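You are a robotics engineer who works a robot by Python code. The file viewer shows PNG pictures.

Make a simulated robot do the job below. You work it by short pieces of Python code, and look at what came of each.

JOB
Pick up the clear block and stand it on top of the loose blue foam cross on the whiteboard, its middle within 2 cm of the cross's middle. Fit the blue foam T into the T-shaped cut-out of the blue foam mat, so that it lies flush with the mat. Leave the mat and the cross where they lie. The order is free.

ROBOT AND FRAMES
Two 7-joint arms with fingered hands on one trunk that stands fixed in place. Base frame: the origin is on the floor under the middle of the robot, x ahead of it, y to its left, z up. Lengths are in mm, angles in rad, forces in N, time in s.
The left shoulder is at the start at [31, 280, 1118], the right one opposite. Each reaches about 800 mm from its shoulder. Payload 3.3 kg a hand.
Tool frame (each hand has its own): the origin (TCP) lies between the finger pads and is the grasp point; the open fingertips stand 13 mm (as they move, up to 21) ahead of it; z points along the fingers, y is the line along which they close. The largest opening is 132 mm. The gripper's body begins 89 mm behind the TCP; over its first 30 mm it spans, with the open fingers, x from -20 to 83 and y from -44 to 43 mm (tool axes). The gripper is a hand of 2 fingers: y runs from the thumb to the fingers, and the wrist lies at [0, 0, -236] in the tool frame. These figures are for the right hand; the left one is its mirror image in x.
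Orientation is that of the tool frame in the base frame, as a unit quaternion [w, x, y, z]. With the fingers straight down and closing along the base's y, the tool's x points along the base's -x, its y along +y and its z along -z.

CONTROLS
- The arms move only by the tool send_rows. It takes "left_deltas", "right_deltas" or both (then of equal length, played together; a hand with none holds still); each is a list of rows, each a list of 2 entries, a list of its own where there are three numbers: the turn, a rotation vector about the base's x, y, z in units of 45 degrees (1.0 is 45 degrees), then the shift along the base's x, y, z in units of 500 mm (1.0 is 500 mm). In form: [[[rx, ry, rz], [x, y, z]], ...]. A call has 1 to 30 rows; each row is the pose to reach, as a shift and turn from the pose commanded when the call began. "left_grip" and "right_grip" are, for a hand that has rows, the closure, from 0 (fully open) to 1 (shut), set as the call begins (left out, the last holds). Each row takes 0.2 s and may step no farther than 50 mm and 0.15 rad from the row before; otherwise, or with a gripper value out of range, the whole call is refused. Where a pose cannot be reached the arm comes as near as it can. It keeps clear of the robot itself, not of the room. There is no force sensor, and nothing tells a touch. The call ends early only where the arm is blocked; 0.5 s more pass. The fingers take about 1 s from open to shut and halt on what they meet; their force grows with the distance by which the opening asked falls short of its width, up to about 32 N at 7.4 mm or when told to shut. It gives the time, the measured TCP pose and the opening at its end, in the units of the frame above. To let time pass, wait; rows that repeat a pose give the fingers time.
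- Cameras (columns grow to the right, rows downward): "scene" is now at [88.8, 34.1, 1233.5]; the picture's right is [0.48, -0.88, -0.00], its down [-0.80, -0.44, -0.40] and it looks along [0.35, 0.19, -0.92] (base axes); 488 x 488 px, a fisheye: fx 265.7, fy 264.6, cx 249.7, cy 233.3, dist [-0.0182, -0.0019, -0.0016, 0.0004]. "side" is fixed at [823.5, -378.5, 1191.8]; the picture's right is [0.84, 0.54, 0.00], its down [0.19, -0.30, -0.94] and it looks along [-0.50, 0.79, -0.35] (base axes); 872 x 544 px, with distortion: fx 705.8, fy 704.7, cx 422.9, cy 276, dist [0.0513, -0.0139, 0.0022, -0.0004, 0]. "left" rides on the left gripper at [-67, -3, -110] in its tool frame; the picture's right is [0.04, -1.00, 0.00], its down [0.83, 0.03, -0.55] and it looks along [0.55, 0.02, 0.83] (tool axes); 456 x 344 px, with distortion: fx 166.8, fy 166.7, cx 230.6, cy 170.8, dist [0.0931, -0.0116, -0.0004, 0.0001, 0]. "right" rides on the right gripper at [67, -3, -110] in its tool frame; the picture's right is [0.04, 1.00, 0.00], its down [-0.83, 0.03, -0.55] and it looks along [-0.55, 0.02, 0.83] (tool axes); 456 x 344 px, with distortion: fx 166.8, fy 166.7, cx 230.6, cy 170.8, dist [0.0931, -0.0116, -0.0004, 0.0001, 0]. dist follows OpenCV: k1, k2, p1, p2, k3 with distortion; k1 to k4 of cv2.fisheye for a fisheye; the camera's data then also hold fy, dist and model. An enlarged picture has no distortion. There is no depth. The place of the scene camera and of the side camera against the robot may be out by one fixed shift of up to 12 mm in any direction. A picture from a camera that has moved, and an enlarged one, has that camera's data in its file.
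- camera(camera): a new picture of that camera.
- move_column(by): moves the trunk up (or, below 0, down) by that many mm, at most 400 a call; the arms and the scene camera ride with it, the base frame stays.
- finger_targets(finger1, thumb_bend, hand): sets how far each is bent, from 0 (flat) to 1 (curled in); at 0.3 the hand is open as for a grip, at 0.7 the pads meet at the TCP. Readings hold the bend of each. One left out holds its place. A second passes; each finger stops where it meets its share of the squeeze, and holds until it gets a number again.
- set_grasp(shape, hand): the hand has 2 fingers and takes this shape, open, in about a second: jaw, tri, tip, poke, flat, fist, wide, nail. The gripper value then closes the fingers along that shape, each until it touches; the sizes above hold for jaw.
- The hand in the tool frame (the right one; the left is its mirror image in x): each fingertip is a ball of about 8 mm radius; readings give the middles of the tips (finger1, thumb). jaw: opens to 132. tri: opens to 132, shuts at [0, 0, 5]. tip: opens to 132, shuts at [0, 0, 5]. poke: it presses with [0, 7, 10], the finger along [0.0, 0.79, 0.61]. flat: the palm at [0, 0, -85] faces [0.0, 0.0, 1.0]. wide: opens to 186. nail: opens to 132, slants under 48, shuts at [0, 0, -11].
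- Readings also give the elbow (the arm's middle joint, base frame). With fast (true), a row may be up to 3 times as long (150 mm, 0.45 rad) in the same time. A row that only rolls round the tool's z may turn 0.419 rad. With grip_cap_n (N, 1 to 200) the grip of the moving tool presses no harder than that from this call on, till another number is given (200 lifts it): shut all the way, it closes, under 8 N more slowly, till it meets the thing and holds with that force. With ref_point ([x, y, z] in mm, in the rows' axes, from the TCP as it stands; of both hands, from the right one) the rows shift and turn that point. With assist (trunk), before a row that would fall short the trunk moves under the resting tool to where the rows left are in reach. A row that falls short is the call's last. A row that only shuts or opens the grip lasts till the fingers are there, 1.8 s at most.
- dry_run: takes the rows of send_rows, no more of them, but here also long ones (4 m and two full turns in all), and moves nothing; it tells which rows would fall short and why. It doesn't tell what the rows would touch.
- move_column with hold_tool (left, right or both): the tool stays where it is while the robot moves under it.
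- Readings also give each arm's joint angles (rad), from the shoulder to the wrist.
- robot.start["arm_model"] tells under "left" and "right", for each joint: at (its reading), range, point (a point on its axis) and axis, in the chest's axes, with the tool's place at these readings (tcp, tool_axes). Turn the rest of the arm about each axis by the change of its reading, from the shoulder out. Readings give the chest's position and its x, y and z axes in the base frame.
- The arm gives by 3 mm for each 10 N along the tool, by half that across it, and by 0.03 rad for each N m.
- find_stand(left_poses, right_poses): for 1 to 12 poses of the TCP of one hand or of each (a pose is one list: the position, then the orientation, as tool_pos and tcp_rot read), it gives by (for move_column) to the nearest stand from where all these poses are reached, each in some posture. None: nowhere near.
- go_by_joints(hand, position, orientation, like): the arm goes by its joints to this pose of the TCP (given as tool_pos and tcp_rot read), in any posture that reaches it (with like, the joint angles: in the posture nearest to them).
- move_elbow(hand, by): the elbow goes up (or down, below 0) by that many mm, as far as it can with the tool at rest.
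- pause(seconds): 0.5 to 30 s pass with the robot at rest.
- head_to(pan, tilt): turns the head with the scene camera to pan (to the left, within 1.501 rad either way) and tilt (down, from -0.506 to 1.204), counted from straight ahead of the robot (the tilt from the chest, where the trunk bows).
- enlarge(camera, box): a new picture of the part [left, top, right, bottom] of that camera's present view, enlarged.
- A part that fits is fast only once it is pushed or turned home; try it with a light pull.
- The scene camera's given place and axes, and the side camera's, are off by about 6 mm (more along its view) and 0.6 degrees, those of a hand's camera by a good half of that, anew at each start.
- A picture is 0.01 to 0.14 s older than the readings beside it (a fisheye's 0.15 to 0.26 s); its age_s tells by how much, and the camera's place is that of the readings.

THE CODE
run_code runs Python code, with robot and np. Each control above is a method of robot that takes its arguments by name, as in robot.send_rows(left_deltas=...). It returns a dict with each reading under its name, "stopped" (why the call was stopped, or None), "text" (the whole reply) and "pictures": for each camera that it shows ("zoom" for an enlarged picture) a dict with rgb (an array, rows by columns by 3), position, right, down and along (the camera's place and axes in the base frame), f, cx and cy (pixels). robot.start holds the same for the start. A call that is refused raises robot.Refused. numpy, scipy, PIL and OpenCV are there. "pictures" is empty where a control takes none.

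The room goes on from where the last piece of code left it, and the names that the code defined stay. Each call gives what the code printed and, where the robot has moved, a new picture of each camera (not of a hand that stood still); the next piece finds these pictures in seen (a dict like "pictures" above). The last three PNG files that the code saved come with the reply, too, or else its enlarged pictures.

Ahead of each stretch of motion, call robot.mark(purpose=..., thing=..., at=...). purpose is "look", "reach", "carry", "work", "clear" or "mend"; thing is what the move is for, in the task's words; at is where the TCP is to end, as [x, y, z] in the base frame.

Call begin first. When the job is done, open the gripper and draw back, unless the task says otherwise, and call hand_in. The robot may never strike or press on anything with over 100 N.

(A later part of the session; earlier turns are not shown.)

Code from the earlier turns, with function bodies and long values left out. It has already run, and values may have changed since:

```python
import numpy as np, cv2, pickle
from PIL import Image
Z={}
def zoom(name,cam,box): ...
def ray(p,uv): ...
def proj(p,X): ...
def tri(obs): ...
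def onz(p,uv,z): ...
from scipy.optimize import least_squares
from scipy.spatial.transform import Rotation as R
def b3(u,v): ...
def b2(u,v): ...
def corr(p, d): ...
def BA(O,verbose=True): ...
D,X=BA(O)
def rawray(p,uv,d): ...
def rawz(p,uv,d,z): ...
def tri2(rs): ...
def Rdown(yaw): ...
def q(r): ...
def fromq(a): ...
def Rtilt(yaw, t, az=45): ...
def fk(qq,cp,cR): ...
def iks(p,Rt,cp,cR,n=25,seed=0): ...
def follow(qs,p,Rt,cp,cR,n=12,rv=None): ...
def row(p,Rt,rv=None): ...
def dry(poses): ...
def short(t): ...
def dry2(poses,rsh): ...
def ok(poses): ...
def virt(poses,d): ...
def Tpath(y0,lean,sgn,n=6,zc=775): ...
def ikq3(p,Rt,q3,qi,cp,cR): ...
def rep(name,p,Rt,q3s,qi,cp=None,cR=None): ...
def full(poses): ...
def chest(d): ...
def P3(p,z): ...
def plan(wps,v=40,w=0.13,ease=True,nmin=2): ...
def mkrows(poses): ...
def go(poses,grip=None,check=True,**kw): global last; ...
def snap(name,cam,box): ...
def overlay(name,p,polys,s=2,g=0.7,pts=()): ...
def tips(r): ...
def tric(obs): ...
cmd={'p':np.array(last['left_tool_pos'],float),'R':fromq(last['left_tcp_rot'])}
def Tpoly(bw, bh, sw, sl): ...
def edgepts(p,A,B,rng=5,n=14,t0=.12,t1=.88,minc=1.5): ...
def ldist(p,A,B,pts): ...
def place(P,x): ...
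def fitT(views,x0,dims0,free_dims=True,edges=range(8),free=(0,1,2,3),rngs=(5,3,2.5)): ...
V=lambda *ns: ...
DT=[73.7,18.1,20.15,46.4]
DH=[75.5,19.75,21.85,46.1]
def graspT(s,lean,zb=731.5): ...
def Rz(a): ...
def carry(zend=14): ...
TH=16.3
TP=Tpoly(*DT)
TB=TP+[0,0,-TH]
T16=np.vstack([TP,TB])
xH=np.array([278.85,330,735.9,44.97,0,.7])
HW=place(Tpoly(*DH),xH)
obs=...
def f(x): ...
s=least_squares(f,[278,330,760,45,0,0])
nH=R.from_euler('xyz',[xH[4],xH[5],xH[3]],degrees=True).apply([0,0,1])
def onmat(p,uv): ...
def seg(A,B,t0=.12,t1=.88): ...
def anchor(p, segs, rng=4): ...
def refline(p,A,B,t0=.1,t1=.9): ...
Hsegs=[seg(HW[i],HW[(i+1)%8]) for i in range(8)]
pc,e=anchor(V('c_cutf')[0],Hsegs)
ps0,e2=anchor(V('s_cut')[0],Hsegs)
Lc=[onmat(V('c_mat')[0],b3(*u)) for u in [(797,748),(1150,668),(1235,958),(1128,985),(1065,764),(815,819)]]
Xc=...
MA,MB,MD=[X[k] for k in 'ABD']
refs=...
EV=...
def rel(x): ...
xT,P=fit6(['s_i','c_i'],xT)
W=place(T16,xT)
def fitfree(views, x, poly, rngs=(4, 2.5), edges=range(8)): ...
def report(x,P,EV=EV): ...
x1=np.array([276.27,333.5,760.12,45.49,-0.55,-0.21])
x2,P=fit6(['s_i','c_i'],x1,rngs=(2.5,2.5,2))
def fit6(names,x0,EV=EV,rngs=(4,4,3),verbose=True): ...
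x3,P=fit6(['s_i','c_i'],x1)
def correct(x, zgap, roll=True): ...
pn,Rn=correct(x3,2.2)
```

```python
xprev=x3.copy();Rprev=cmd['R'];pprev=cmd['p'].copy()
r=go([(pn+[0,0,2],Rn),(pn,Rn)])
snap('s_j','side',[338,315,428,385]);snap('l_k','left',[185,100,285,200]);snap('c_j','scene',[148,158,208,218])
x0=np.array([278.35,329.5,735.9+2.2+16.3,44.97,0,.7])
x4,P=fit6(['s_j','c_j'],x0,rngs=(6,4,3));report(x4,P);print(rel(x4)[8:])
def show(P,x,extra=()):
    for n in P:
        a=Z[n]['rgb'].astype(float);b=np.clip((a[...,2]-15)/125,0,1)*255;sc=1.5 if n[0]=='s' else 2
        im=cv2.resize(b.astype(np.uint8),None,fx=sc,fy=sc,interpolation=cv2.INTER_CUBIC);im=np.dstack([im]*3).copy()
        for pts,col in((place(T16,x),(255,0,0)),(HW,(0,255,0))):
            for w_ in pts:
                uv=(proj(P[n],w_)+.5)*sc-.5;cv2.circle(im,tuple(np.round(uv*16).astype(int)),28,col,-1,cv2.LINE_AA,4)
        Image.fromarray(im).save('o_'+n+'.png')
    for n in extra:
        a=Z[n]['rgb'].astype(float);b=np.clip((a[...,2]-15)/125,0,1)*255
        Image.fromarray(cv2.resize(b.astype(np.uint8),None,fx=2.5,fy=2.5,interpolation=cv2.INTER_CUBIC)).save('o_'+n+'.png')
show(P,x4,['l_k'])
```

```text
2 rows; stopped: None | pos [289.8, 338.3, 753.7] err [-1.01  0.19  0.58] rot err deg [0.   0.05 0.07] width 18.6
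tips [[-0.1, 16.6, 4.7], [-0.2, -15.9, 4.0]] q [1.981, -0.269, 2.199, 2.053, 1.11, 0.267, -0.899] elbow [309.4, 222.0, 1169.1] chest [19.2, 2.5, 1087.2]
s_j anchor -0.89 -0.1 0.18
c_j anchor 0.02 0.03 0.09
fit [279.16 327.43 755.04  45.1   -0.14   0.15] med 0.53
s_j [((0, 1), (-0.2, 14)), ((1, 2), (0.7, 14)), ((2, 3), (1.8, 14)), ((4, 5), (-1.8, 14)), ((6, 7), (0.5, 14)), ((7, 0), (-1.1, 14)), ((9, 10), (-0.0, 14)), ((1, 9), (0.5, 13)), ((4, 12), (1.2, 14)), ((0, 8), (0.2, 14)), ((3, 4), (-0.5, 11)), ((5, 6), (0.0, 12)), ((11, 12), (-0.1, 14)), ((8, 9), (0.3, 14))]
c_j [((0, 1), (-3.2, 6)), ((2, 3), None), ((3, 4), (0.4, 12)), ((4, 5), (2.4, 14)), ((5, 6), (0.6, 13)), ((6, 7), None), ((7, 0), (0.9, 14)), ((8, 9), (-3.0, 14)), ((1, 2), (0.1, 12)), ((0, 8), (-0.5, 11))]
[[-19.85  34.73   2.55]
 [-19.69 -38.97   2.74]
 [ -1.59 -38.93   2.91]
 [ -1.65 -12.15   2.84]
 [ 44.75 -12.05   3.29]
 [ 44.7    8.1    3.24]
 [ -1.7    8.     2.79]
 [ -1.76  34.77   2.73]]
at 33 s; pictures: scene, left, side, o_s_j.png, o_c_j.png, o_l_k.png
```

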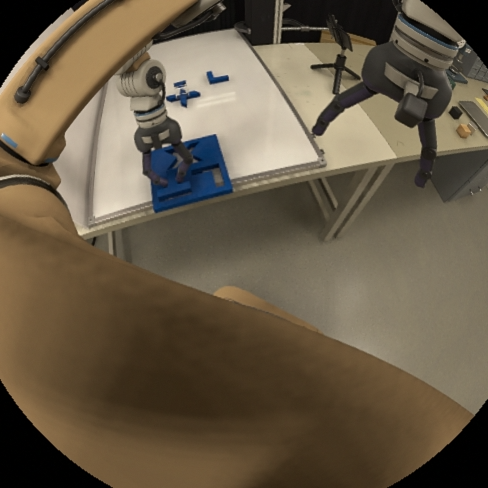

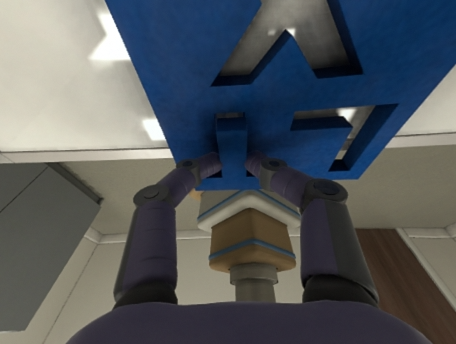

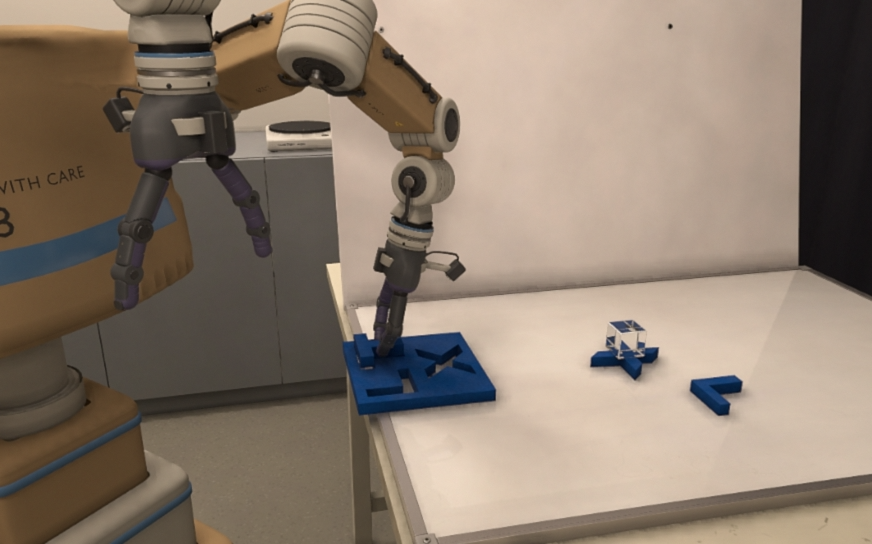

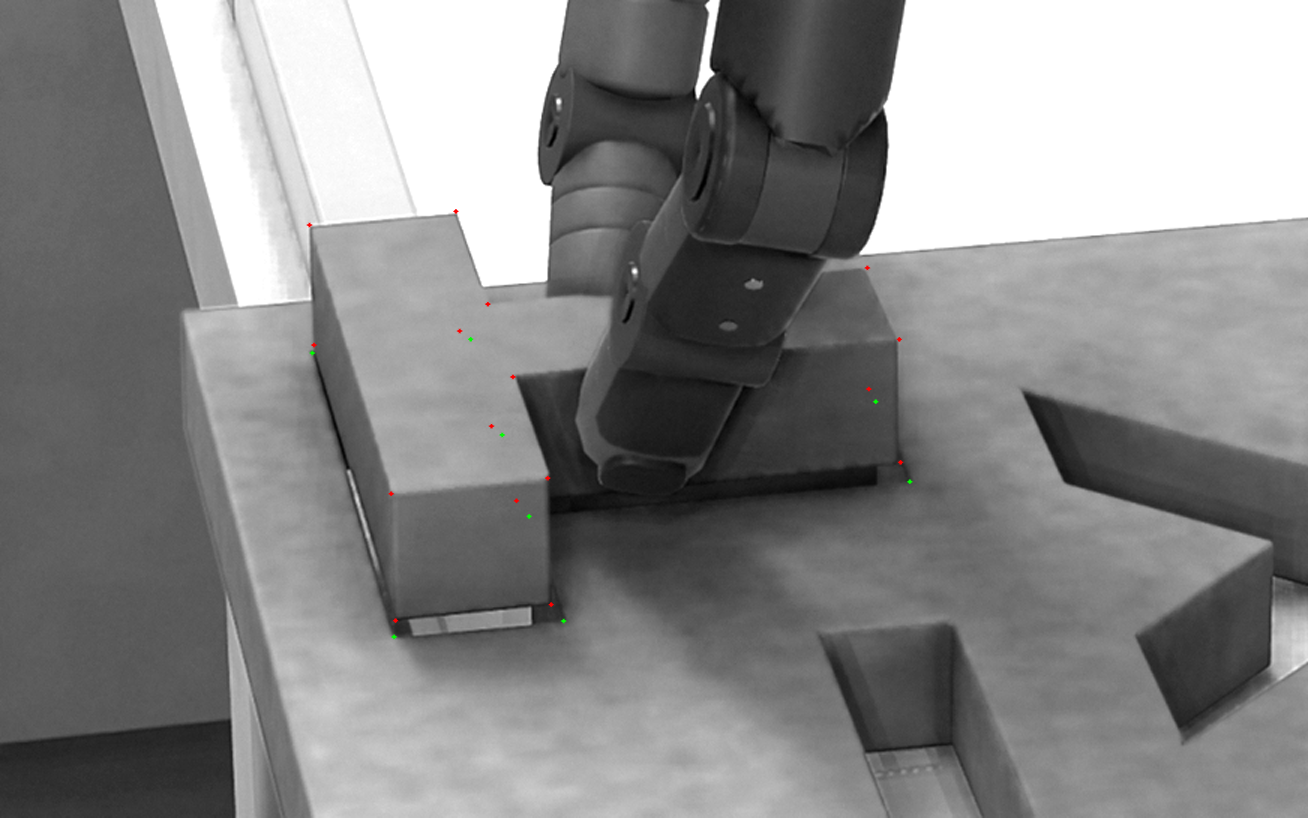

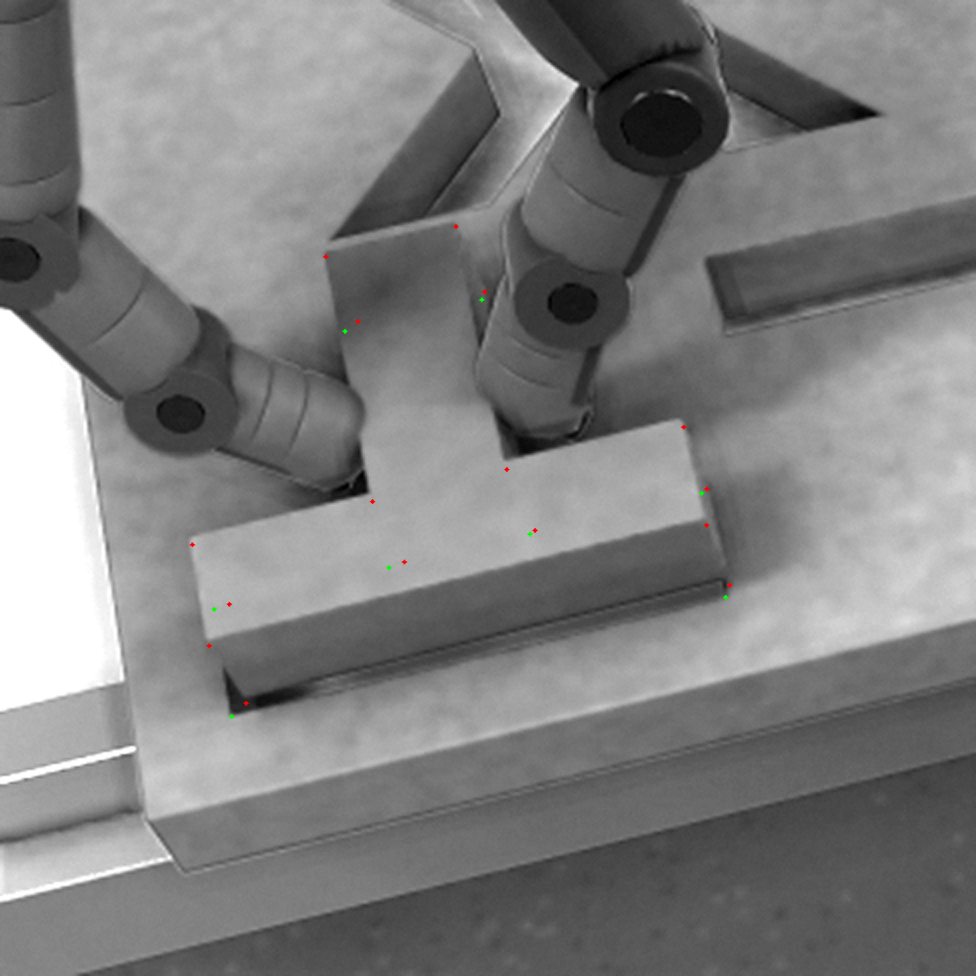

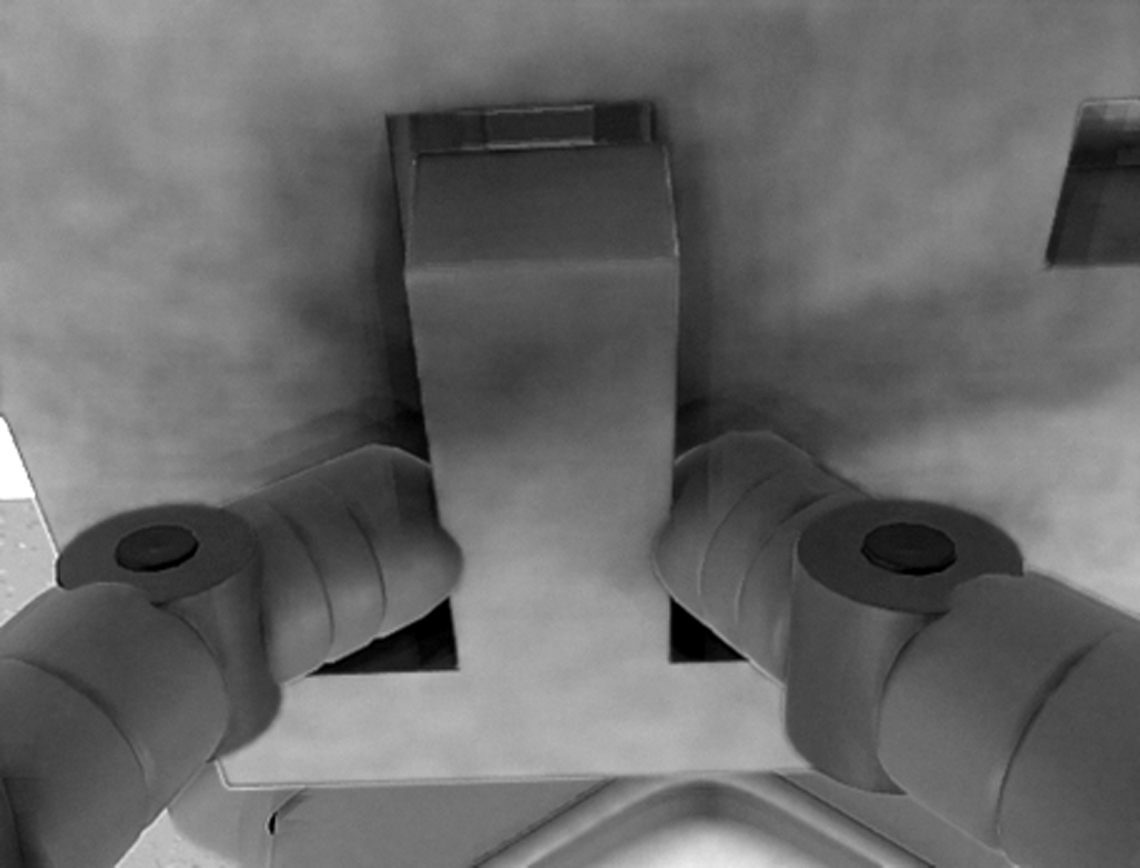

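```python
snap('s_k','side',[338,315,428,385]);snap('l_l','left',[185,100,285,200]);snap('c_k','scene',[148,158,208,218]);snap('l_m','left',[160,60,380,215])
print(Z['c_k']['age_s'],Z['c_j']['age_s'])
x5,P=fit6(['s_k','c_k'],x4,rngs=(6,4,3));report(x5,P);print(rel(x5)[8:])
show(P,x5,['l_l'])
```

```text
0.178 0.178
s_k anchor -0.89 -0.1 0.17
c_k anchor 0.02 0.01 0.1
fit [279.18 327.41 755.17  45.13   0.12   0.31] med 0.47
s_k [((0, 1), (0.1, 13)), ((1, 2), (0.6, 14)), ((2, 3), (1.7, 14)), ((4, 5), (-1.8, 14)), ((6, 7), (0.2, 14)), ((7, 0), (-2.6, 14)), ((9, 10), (-0.0, 14)), ((1, 9), (0.4, 13)), ((4, 12), (1.1, 14)), ((0, 8), (-0.0, 14)), ((3, 4), (-0.6, 11)), ((5, 6), (-0.3, 11)), ((11, 12), (-0.0, 14)), ((8, 9), (0.3, 14))]
c_k [((0, 1), (-3.0, 12)), ((2, 3), None), ((3, 4), (0.3, 13)), ((4, 5), (2.4, 14)), ((5, 6), (0.6, 13)), ((6, 7), (3.4, 1)), ((7, 0), (0.8, 14)), ((8, 9), (-2.8, 14)), ((1, 2), (0.1, 12)), ((0, 8), (-0.4, 12))]
[[-19.92  34.77   2.9 ]
 [-19.72 -38.93   2.75]
 [ -1.62 -38.88   2.88]
 [ -1.7  -12.1    2.93]
 [ 44.7  -11.98   3.25]
 [ 44.65   8.17   3.29]
 [ -1.75   8.05   2.97]
 [ -1.82  34.82   3.03]]
at 33 s; pictures: o_s_k.png, o_c_k.png, o_l_l.png
```

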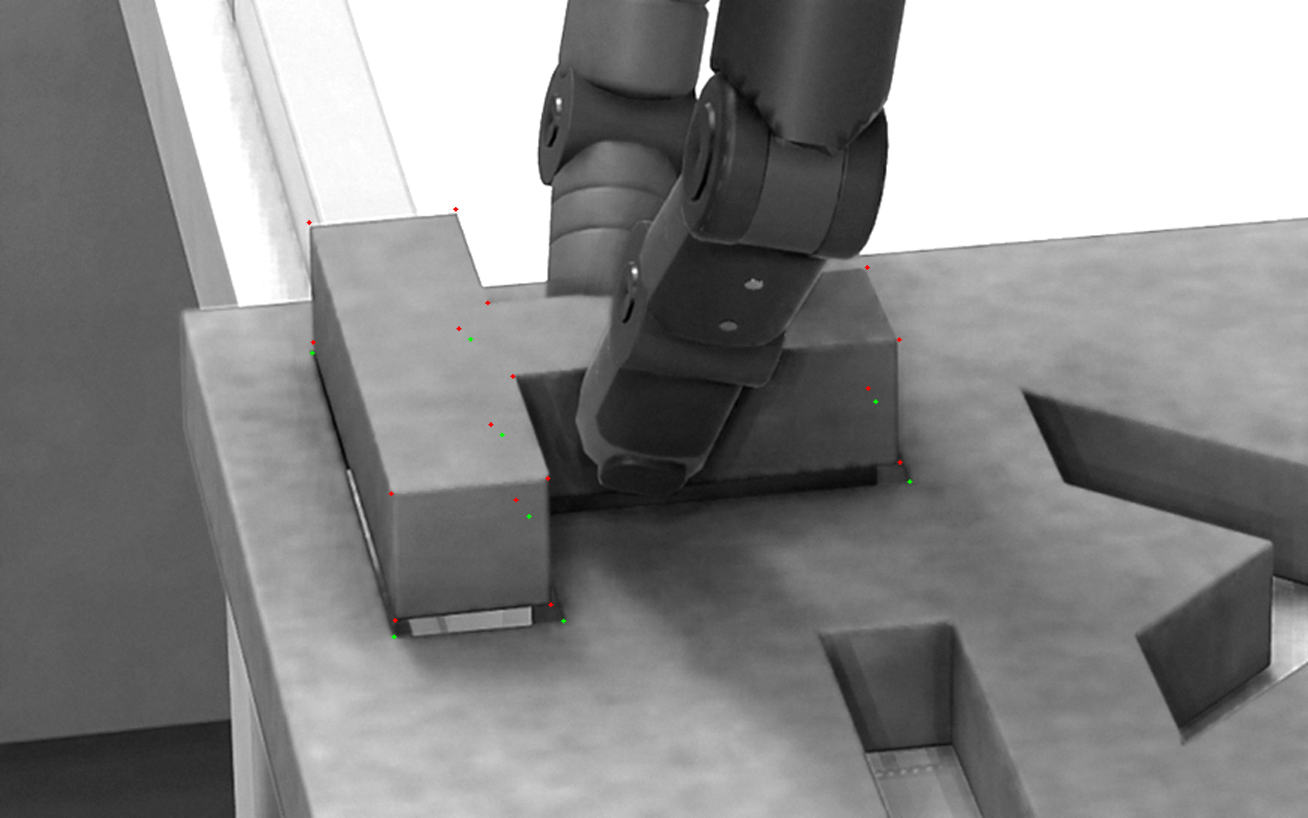

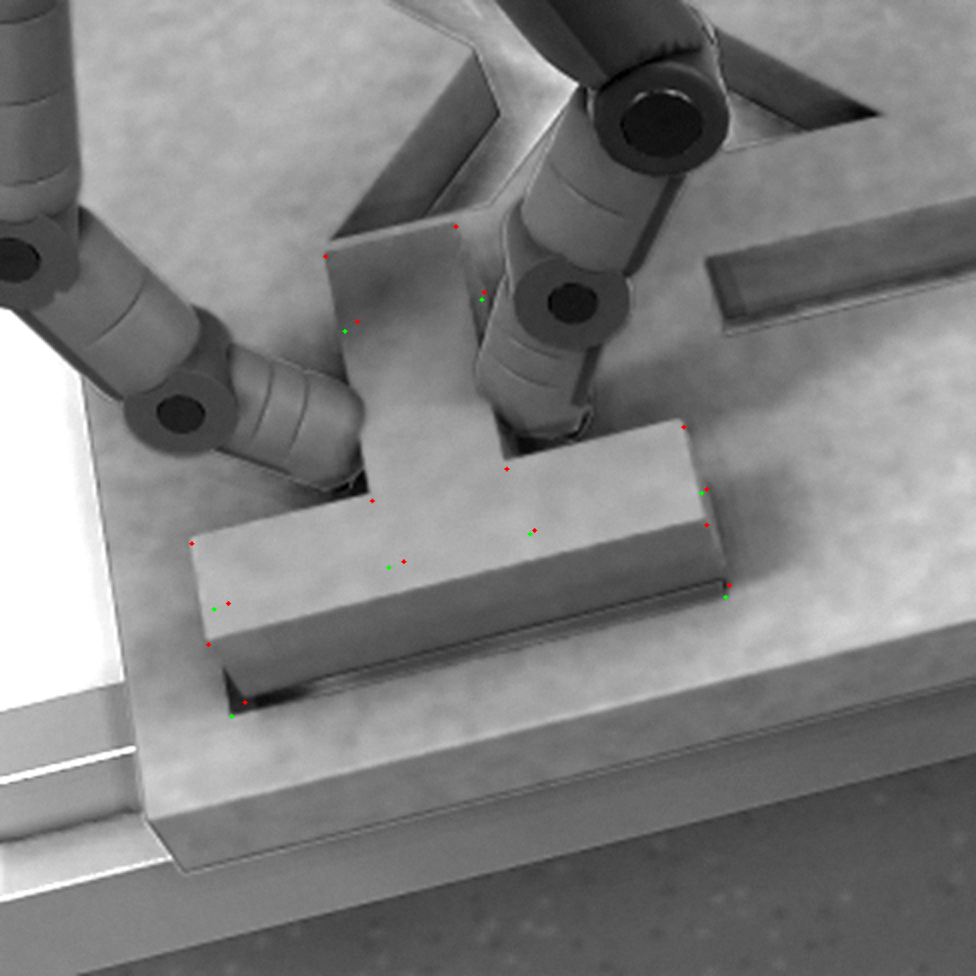

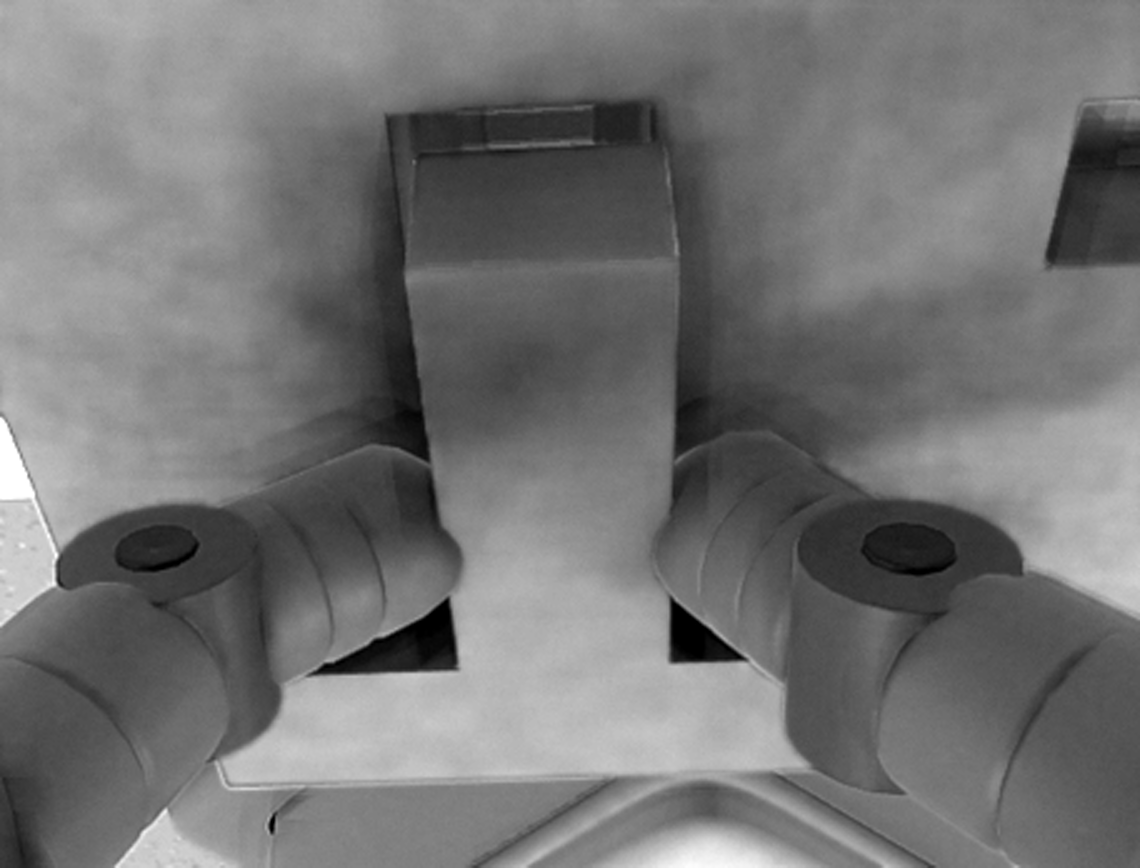

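```python
last=robot.pause(seconds=0.5);print(last['left_tool_pos'])
snap('s_k','side',[338,315,428,385]);snap('l_l','left',[185,100,285,200]);snap('c_k','scene',[148,158,208,218]);snap('l_m','left',[160,60,380,215])
x5,P=fit6(['s_k','c_k'],x4,rngs=(6,4,3));report(x5,P);print(rel(x5)[8:])
show(P,x5,['l_l'])
```

```text
[289.9, 338.3, 753.7]
s_k anchor -0.88 -0.06 0.22
c_k anchor 0.34 -0.13 0.1
fit [279.11 327.65 754.94  45.16  -0.15   0.31] med 0.48
s_k [((0, 1), (-0.2, 13)), ((1, 2), (0.9, 14)), ((2, 3), (1.6, 14)), ((4, 5), (-1.5, 14)), ((6, 7), (0.7, 14)), ((7, 0), (-1.2, 14)), ((9, 10), (0.2, 14)), ((1, 9), (0.7, 14)), ((4, 12), (1.0, 14)), ((0, 8), (-0.1, 14)), ((3, 4), (-1.0, 12)), ((5, 6), (0.5, 11)), ((11, 12), (-0.5, 14)), ((8, 9), (0.2, 11))]
c_k [((0, 1), (-0.0, 14)), ((2, 3), (1.4, 14)), ((3, 4), (0.7, 10)), ((4, 5), (-0.5, 14)), ((5, 6), (0.3, 14)), ((6, 7), (1.0, 14)), ((7, 0), (0.5, 14)), ((8, 9), (0.2, 14)), ((1, 2), (0.2, 12)), ((0, 8), (0.4, 13))]
[[-19.82  34.9    2.5 ]
 [-19.57 -38.8    2.69]
 [ -1.47 -38.74   2.82]
 [ -1.56 -11.96   2.75]
 [ 44.84 -11.81   3.06]
 [ 44.77   8.34   3.01]
 [ -1.63   8.19   2.69]
 [ -1.72  34.96   2.62]]
at 34 s; pictures: scene, side, o_s_k.png, o_c_k.png, o_l_l.png
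```

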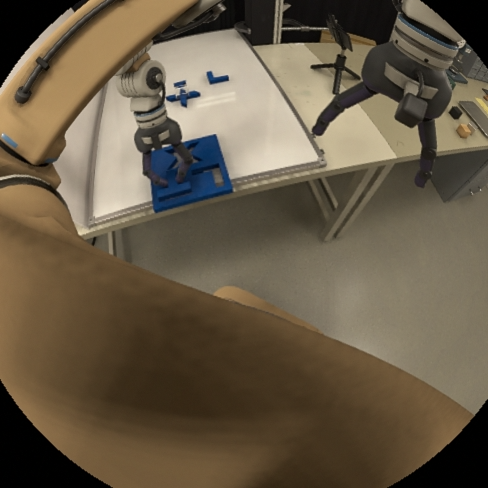

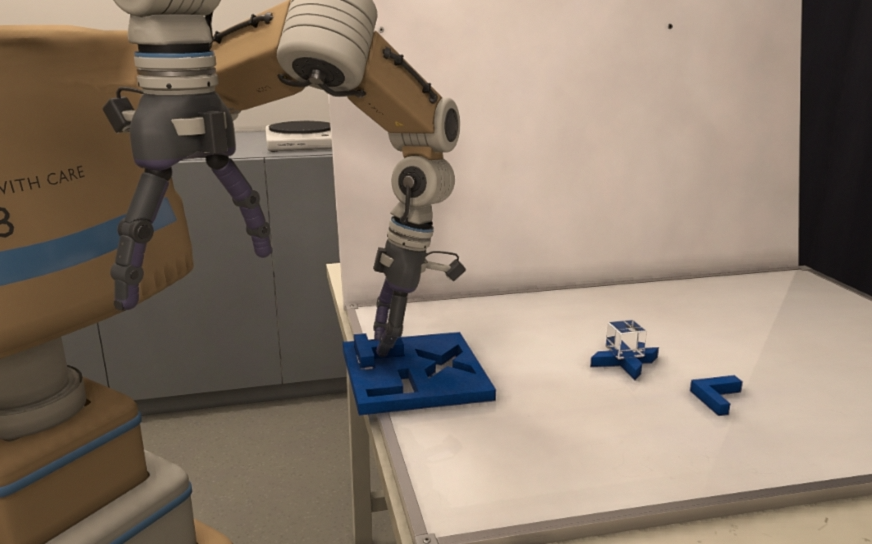

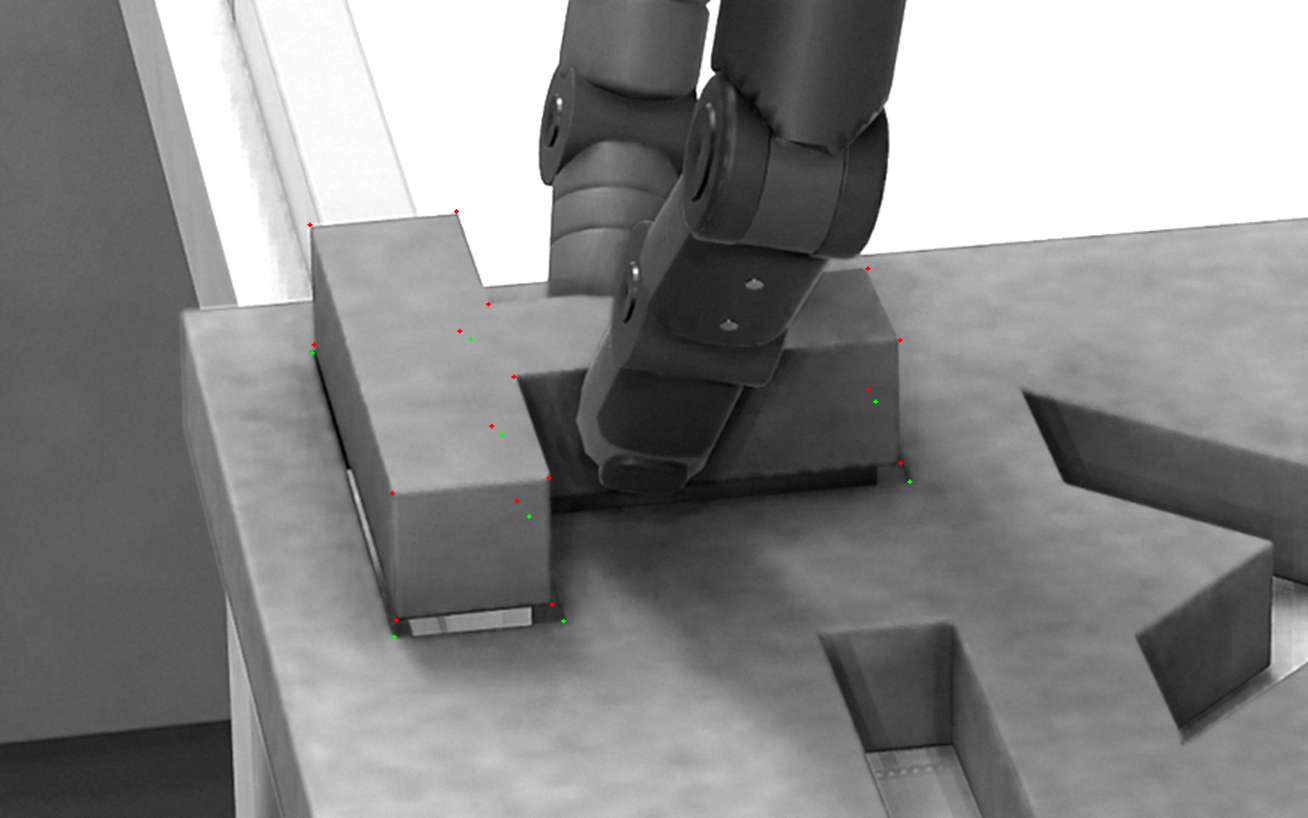

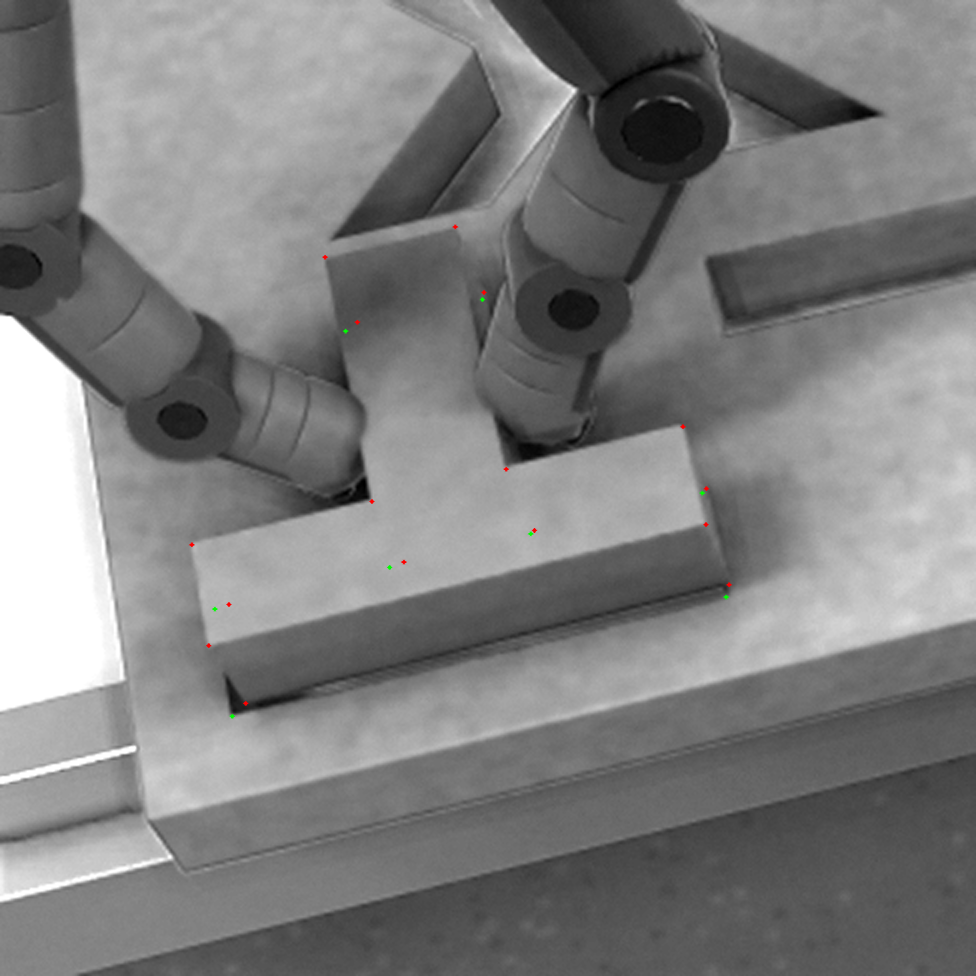

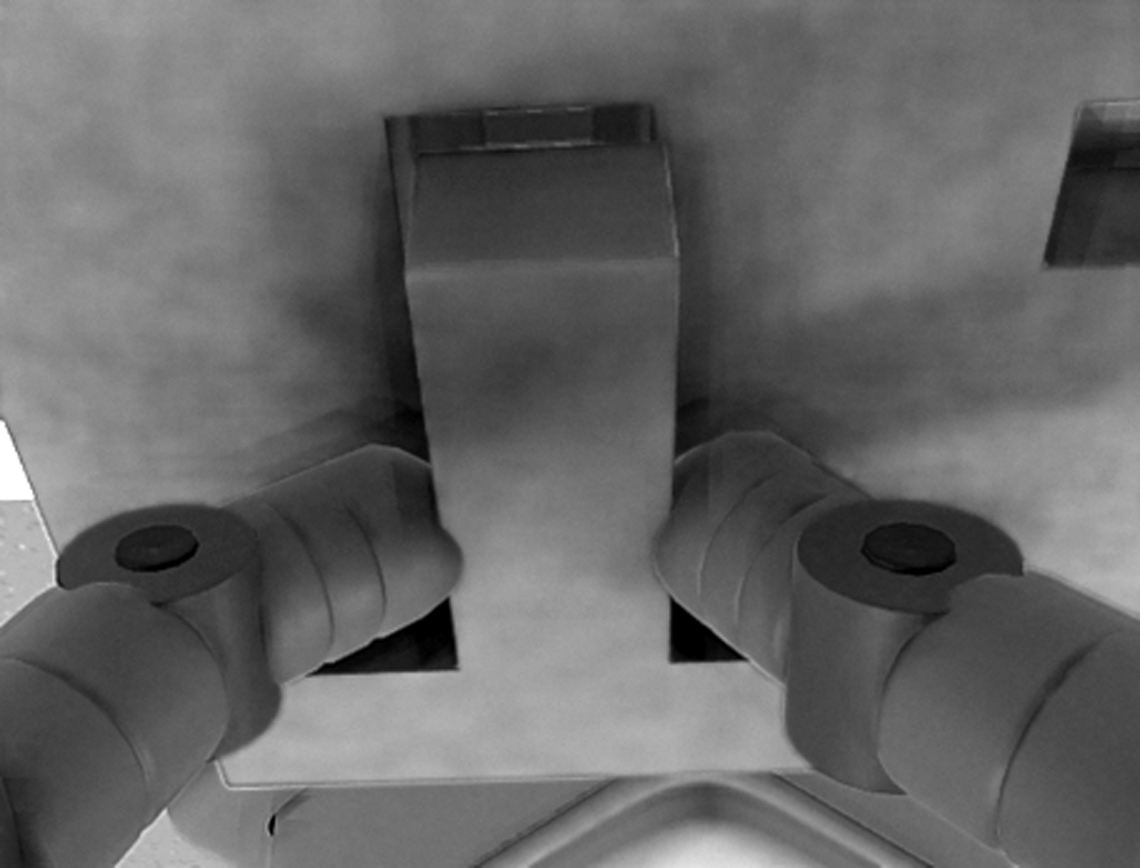

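```python
RH=R.from_euler('xyz',[xH[4],xH[5],xH[3]],degrees=True)
def measure(tag,x0,rngs=(5,4,3)):
    global last
    last=robot.pause(seconds=0.5)
    snap('s_'+tag,'side',[338,315,428,385]);snap('l_'+tag,'left',[185,100,285,200]);snap('c_'+tag,'scene',[148,158,208,218])
    x,P=fit6(['s_'+tag,'c_'+tag],x0,rngs=rngs);report(x,P);b=rel(x)[8:];print(b,'\norigin',(b[3]+b[6])/2,last['left_tool_pos'])
    show(P,x,['l_'+tag]);return x
dv=RH.apply([0.8,1.75,-1.4])
r=go([(cmd['p']+dv,Rz(-0.15)*cmd['R'])])
x6=measure('n',x5+np.r_[dv,0,0,0])
```

```text
1 rows; stopped: None | pos [290.3, 340.2, 754.0] err [0.17 0.3  2.29] rot err deg [-0.    0.07  0.26] width 18.6
tips [[-0.1, 16.6, 4.7], [-0.2, -15.9, 4.0]] q [1.977, -0.264, 2.197, 2.051, 1.11, 0.265, -0.904] elbow [309.6, 222.8, 1166.9] chest [19.2, 2.5, 1087.2]
s_n anchor -0.87 -0.09 0.18
c_n anchor 0.29 -0.03 0.09
fit [278.49 329.41 754.04  45.19  -0.15   0.31] med 0.48
s_n [((0, 1), (-0.2, 13)), ((1, 2), (0.9, 14)), ((2, 3), (1.5, 14)), ((4, 5), (-1.6, 14)), ((6, 7), (0.6, 14)), ((7, 0), (-1.3, 14)), ((9, 10), (0.2, 14)), ((1, 9), (0.8, 14)), ((4, 12), (1.0, 14)), ((0, 8), (-0.1, 14)), ((3, 4), (-0.8, 11)), ((5, 6), (0.5, 12)), ((11, 12), (-0.6, 14)), ((8, 9), (0.2, 14))]
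c_n [((0, 1), (-0.1, 14)), ((2, 3), (1.5, 14)), ((3, 4), (0.5, 9)), ((4, 5), (-0.5, 14)), ((5, 6), (0.3, 13)), ((6, 7), (1.1, 14)), ((7, 0), (0.5, 14)), ((8, 9), (0.1, 14)), ((1, 2), (-0.1, 9)), ((0, 8), (-0.1, 14))]
[[-19.02  36.57   1.61]
 [-18.74 -37.13   1.81]
 [ -0.64 -37.06   1.93]
 [ -0.74 -10.28   1.86]
 [ 45.66 -10.1    2.18]
 [ 45.58  10.05   2.12]
 [ -0.82   9.87   1.8 ]
 [ -0.92  36.64   1.73]] 
origin [-0.78 -0.21  1.83] [290.3, 340.2, 754.1]
at 35 s; pictures: scene, side, o_s_n.png, o_c_n.png, o_l_n.png
```

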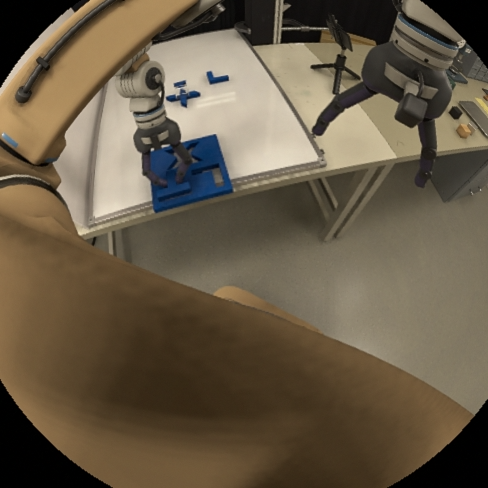

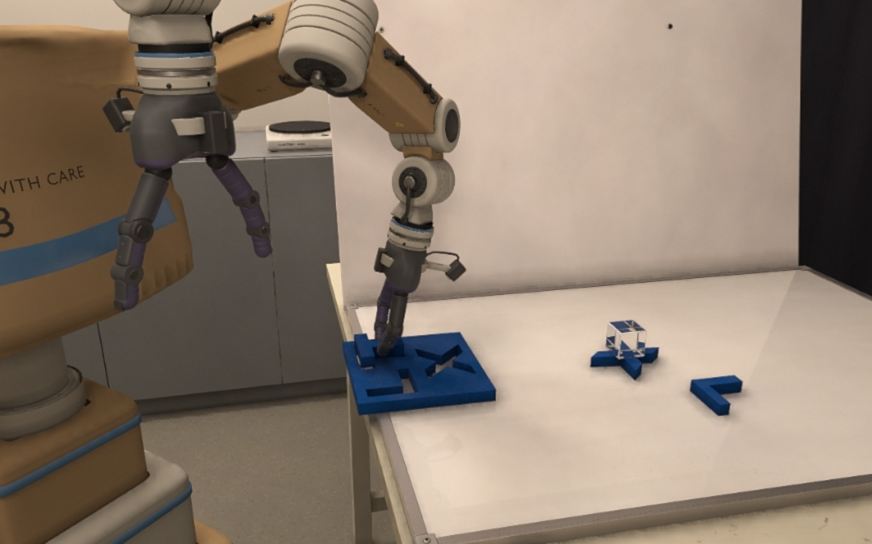

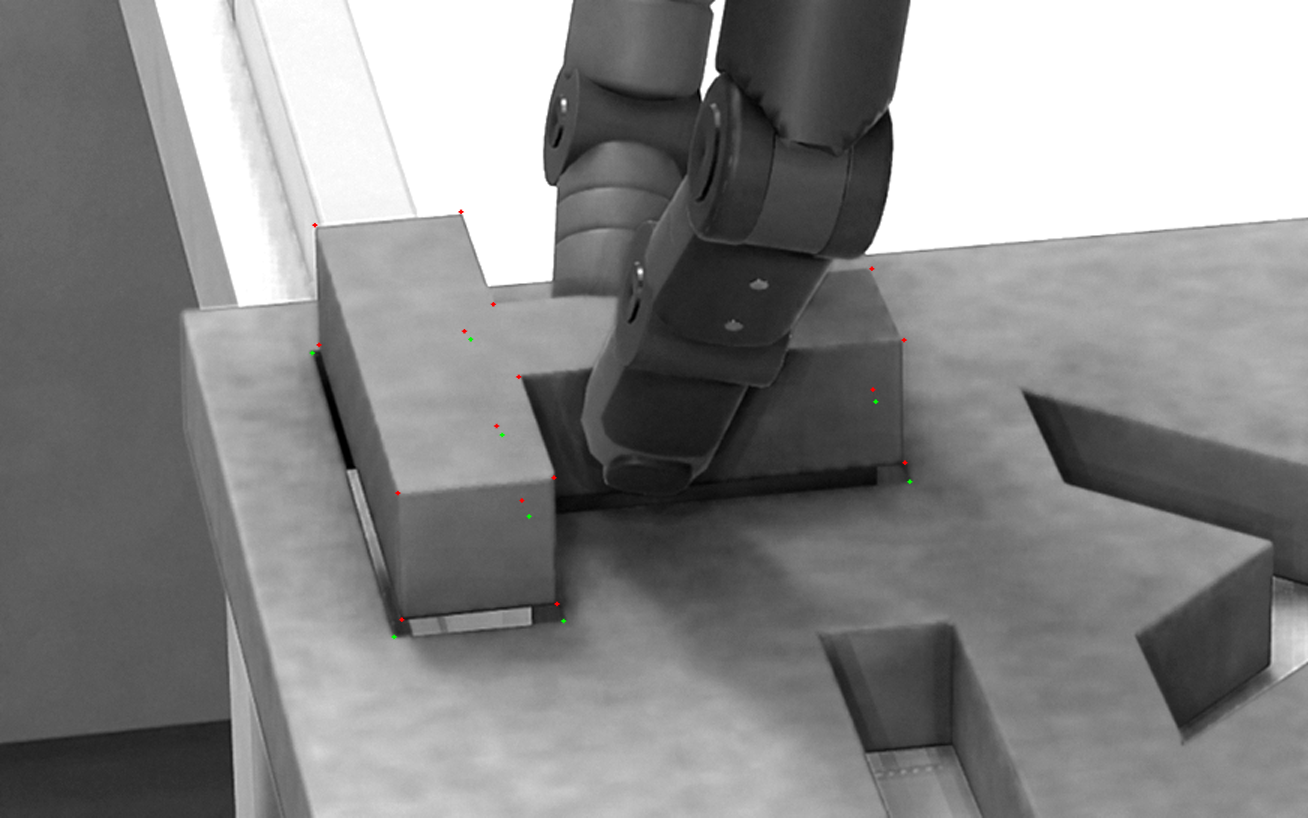

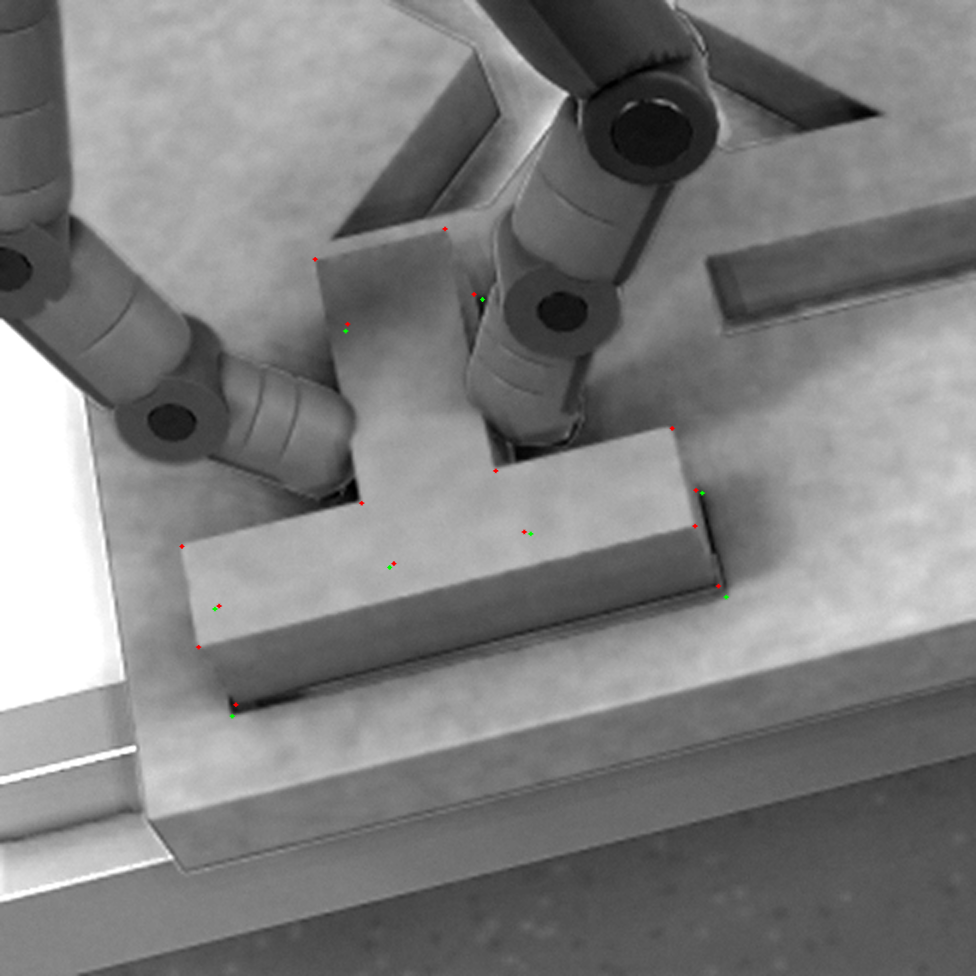

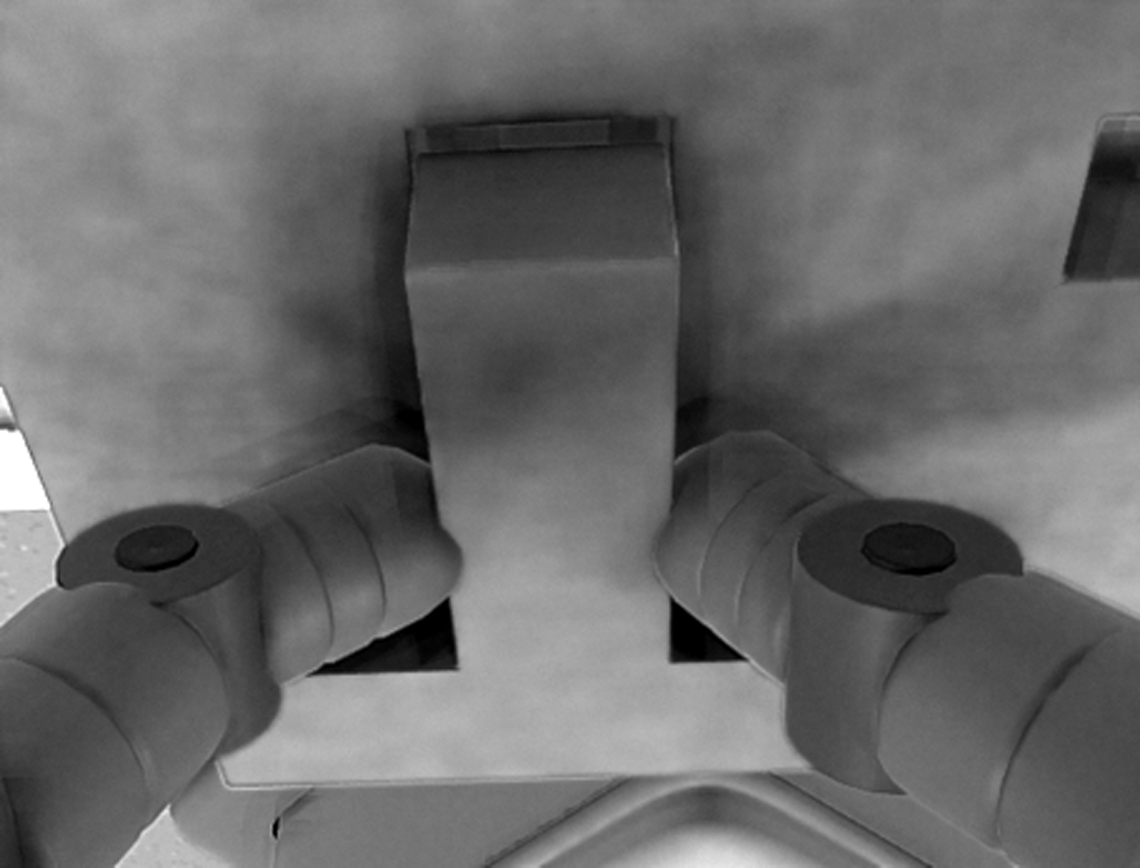

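```python
robot.mark(purpose="work",thing="blue foam T",at=list(map(float,cmd['p']+[0,0,-5])))
p0=cmd['p'].copy();R0=cmd['R']
dv=RH.apply([0,0.1,-4.9])
r=go([(p0+dv*0.4,R0),(p0+dv*0.75,R0),(p0+dv,R0)])
EVall=EV
EVtop={'s':[(0,1),(1,2),(2,3),(4,5),(6,7),(7,0),(1,9,.1,.6),(4,12,.1,.6),(0,8,.1,.6),(3,4,.6,.92),(5,6,.05,.15)],'c':[(0,1),(2,3),(3,4,.7,.92),(4,5),(5,6,.1,.55),(6,7,.3,.9),(7,0),(1,2)]}
def measure(tag,x0,rngs=(5,4,3),EV=EVtop):
    global last
    last=robot.pause(seconds=0.5)
    snap('s_'+tag,'side',[338,315,428,385]);snap('l_'+tag,'left',[185,100,285,200]);snap('c_'+tag,'scene',[148,158,208,218])
    x,P=fit6(['s_'+tag,'c_'+tag],x0,EV=EV,rngs=rngs);report(x,P,EV);b=rel(x)[8:];print(b,'\norigin',(b[3]+b[6])/2,last['left_tool_pos'])
    show(P,x,['l_'+tag]);return x
x7=measure('o',x6+np.r_[dv,0,0,0])
```

```text
3 rows; stopped: None | pos [290.1, 340.1, 749.2] err [0.08 0.17 2.39] rot err deg [-0.    0.07  0.26] width 18.6
tips [[-0.1, 16.6, 4.7], [-0.2, -15.9, 4.0]] q [1.965, -0.262, 2.203, 2.046, 1.107, 0.255, -0.902] elbow [311.0, 226.4, 1160.3] chest [19.2, 2.4, 1087.2]
s_o anchor -0.75 0.21 0.21
c_o anchor 0.63 -0.15 0.1
fit [278.21 329.48 749.76  45.18  -0.19   0.37] med 0.58
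s_o [((0, 1), (0.1, 13)), ((1, 2), (1.0, 14)), ((2, 3), (1.4, 14)), ((4, 5), (-1.4, 14)), ((6, 7), (0.7, 14)), ((7, 0), (-1.2, 14)), ((1, 9), (0.8, 14)), ((4, 12), (1.1, 14)), ((0, 8), (0.0, 14)), ((3, 4), (-0.7, 11)), ((5, 6), (0.7, 11))]
c_o [((0, 1), (0.1, 14)), ((2, 3), (1.4, 14)), ((3, 4), (0.6, 9)), ((4, 5), (-0.4, 14)), ((5, 6), (0.4, 13)), ((6, 7), (1.1, 14)), ((7, 0), (0.5, 14)), ((1, 2), (-0.1, 7))]
[[-19.12  36.81  -2.68]
 [-18.86 -36.89  -2.43]
 [ -0.76 -36.82  -2.33]
 [ -0.86 -10.05  -2.42]
 [ 45.54  -9.88  -2.15]
 [ 45.47  10.27  -2.22]
 [ -0.93  10.1   -2.49]
 [ -1.02  36.88  -2.58]] 
origin [-0.89  0.03 -2.45] [290.0, 340.0, 749.3]
at 36 s; pictures: scene, left, side, o_s_o.png, o_c_o.png, o_l_o.png
```

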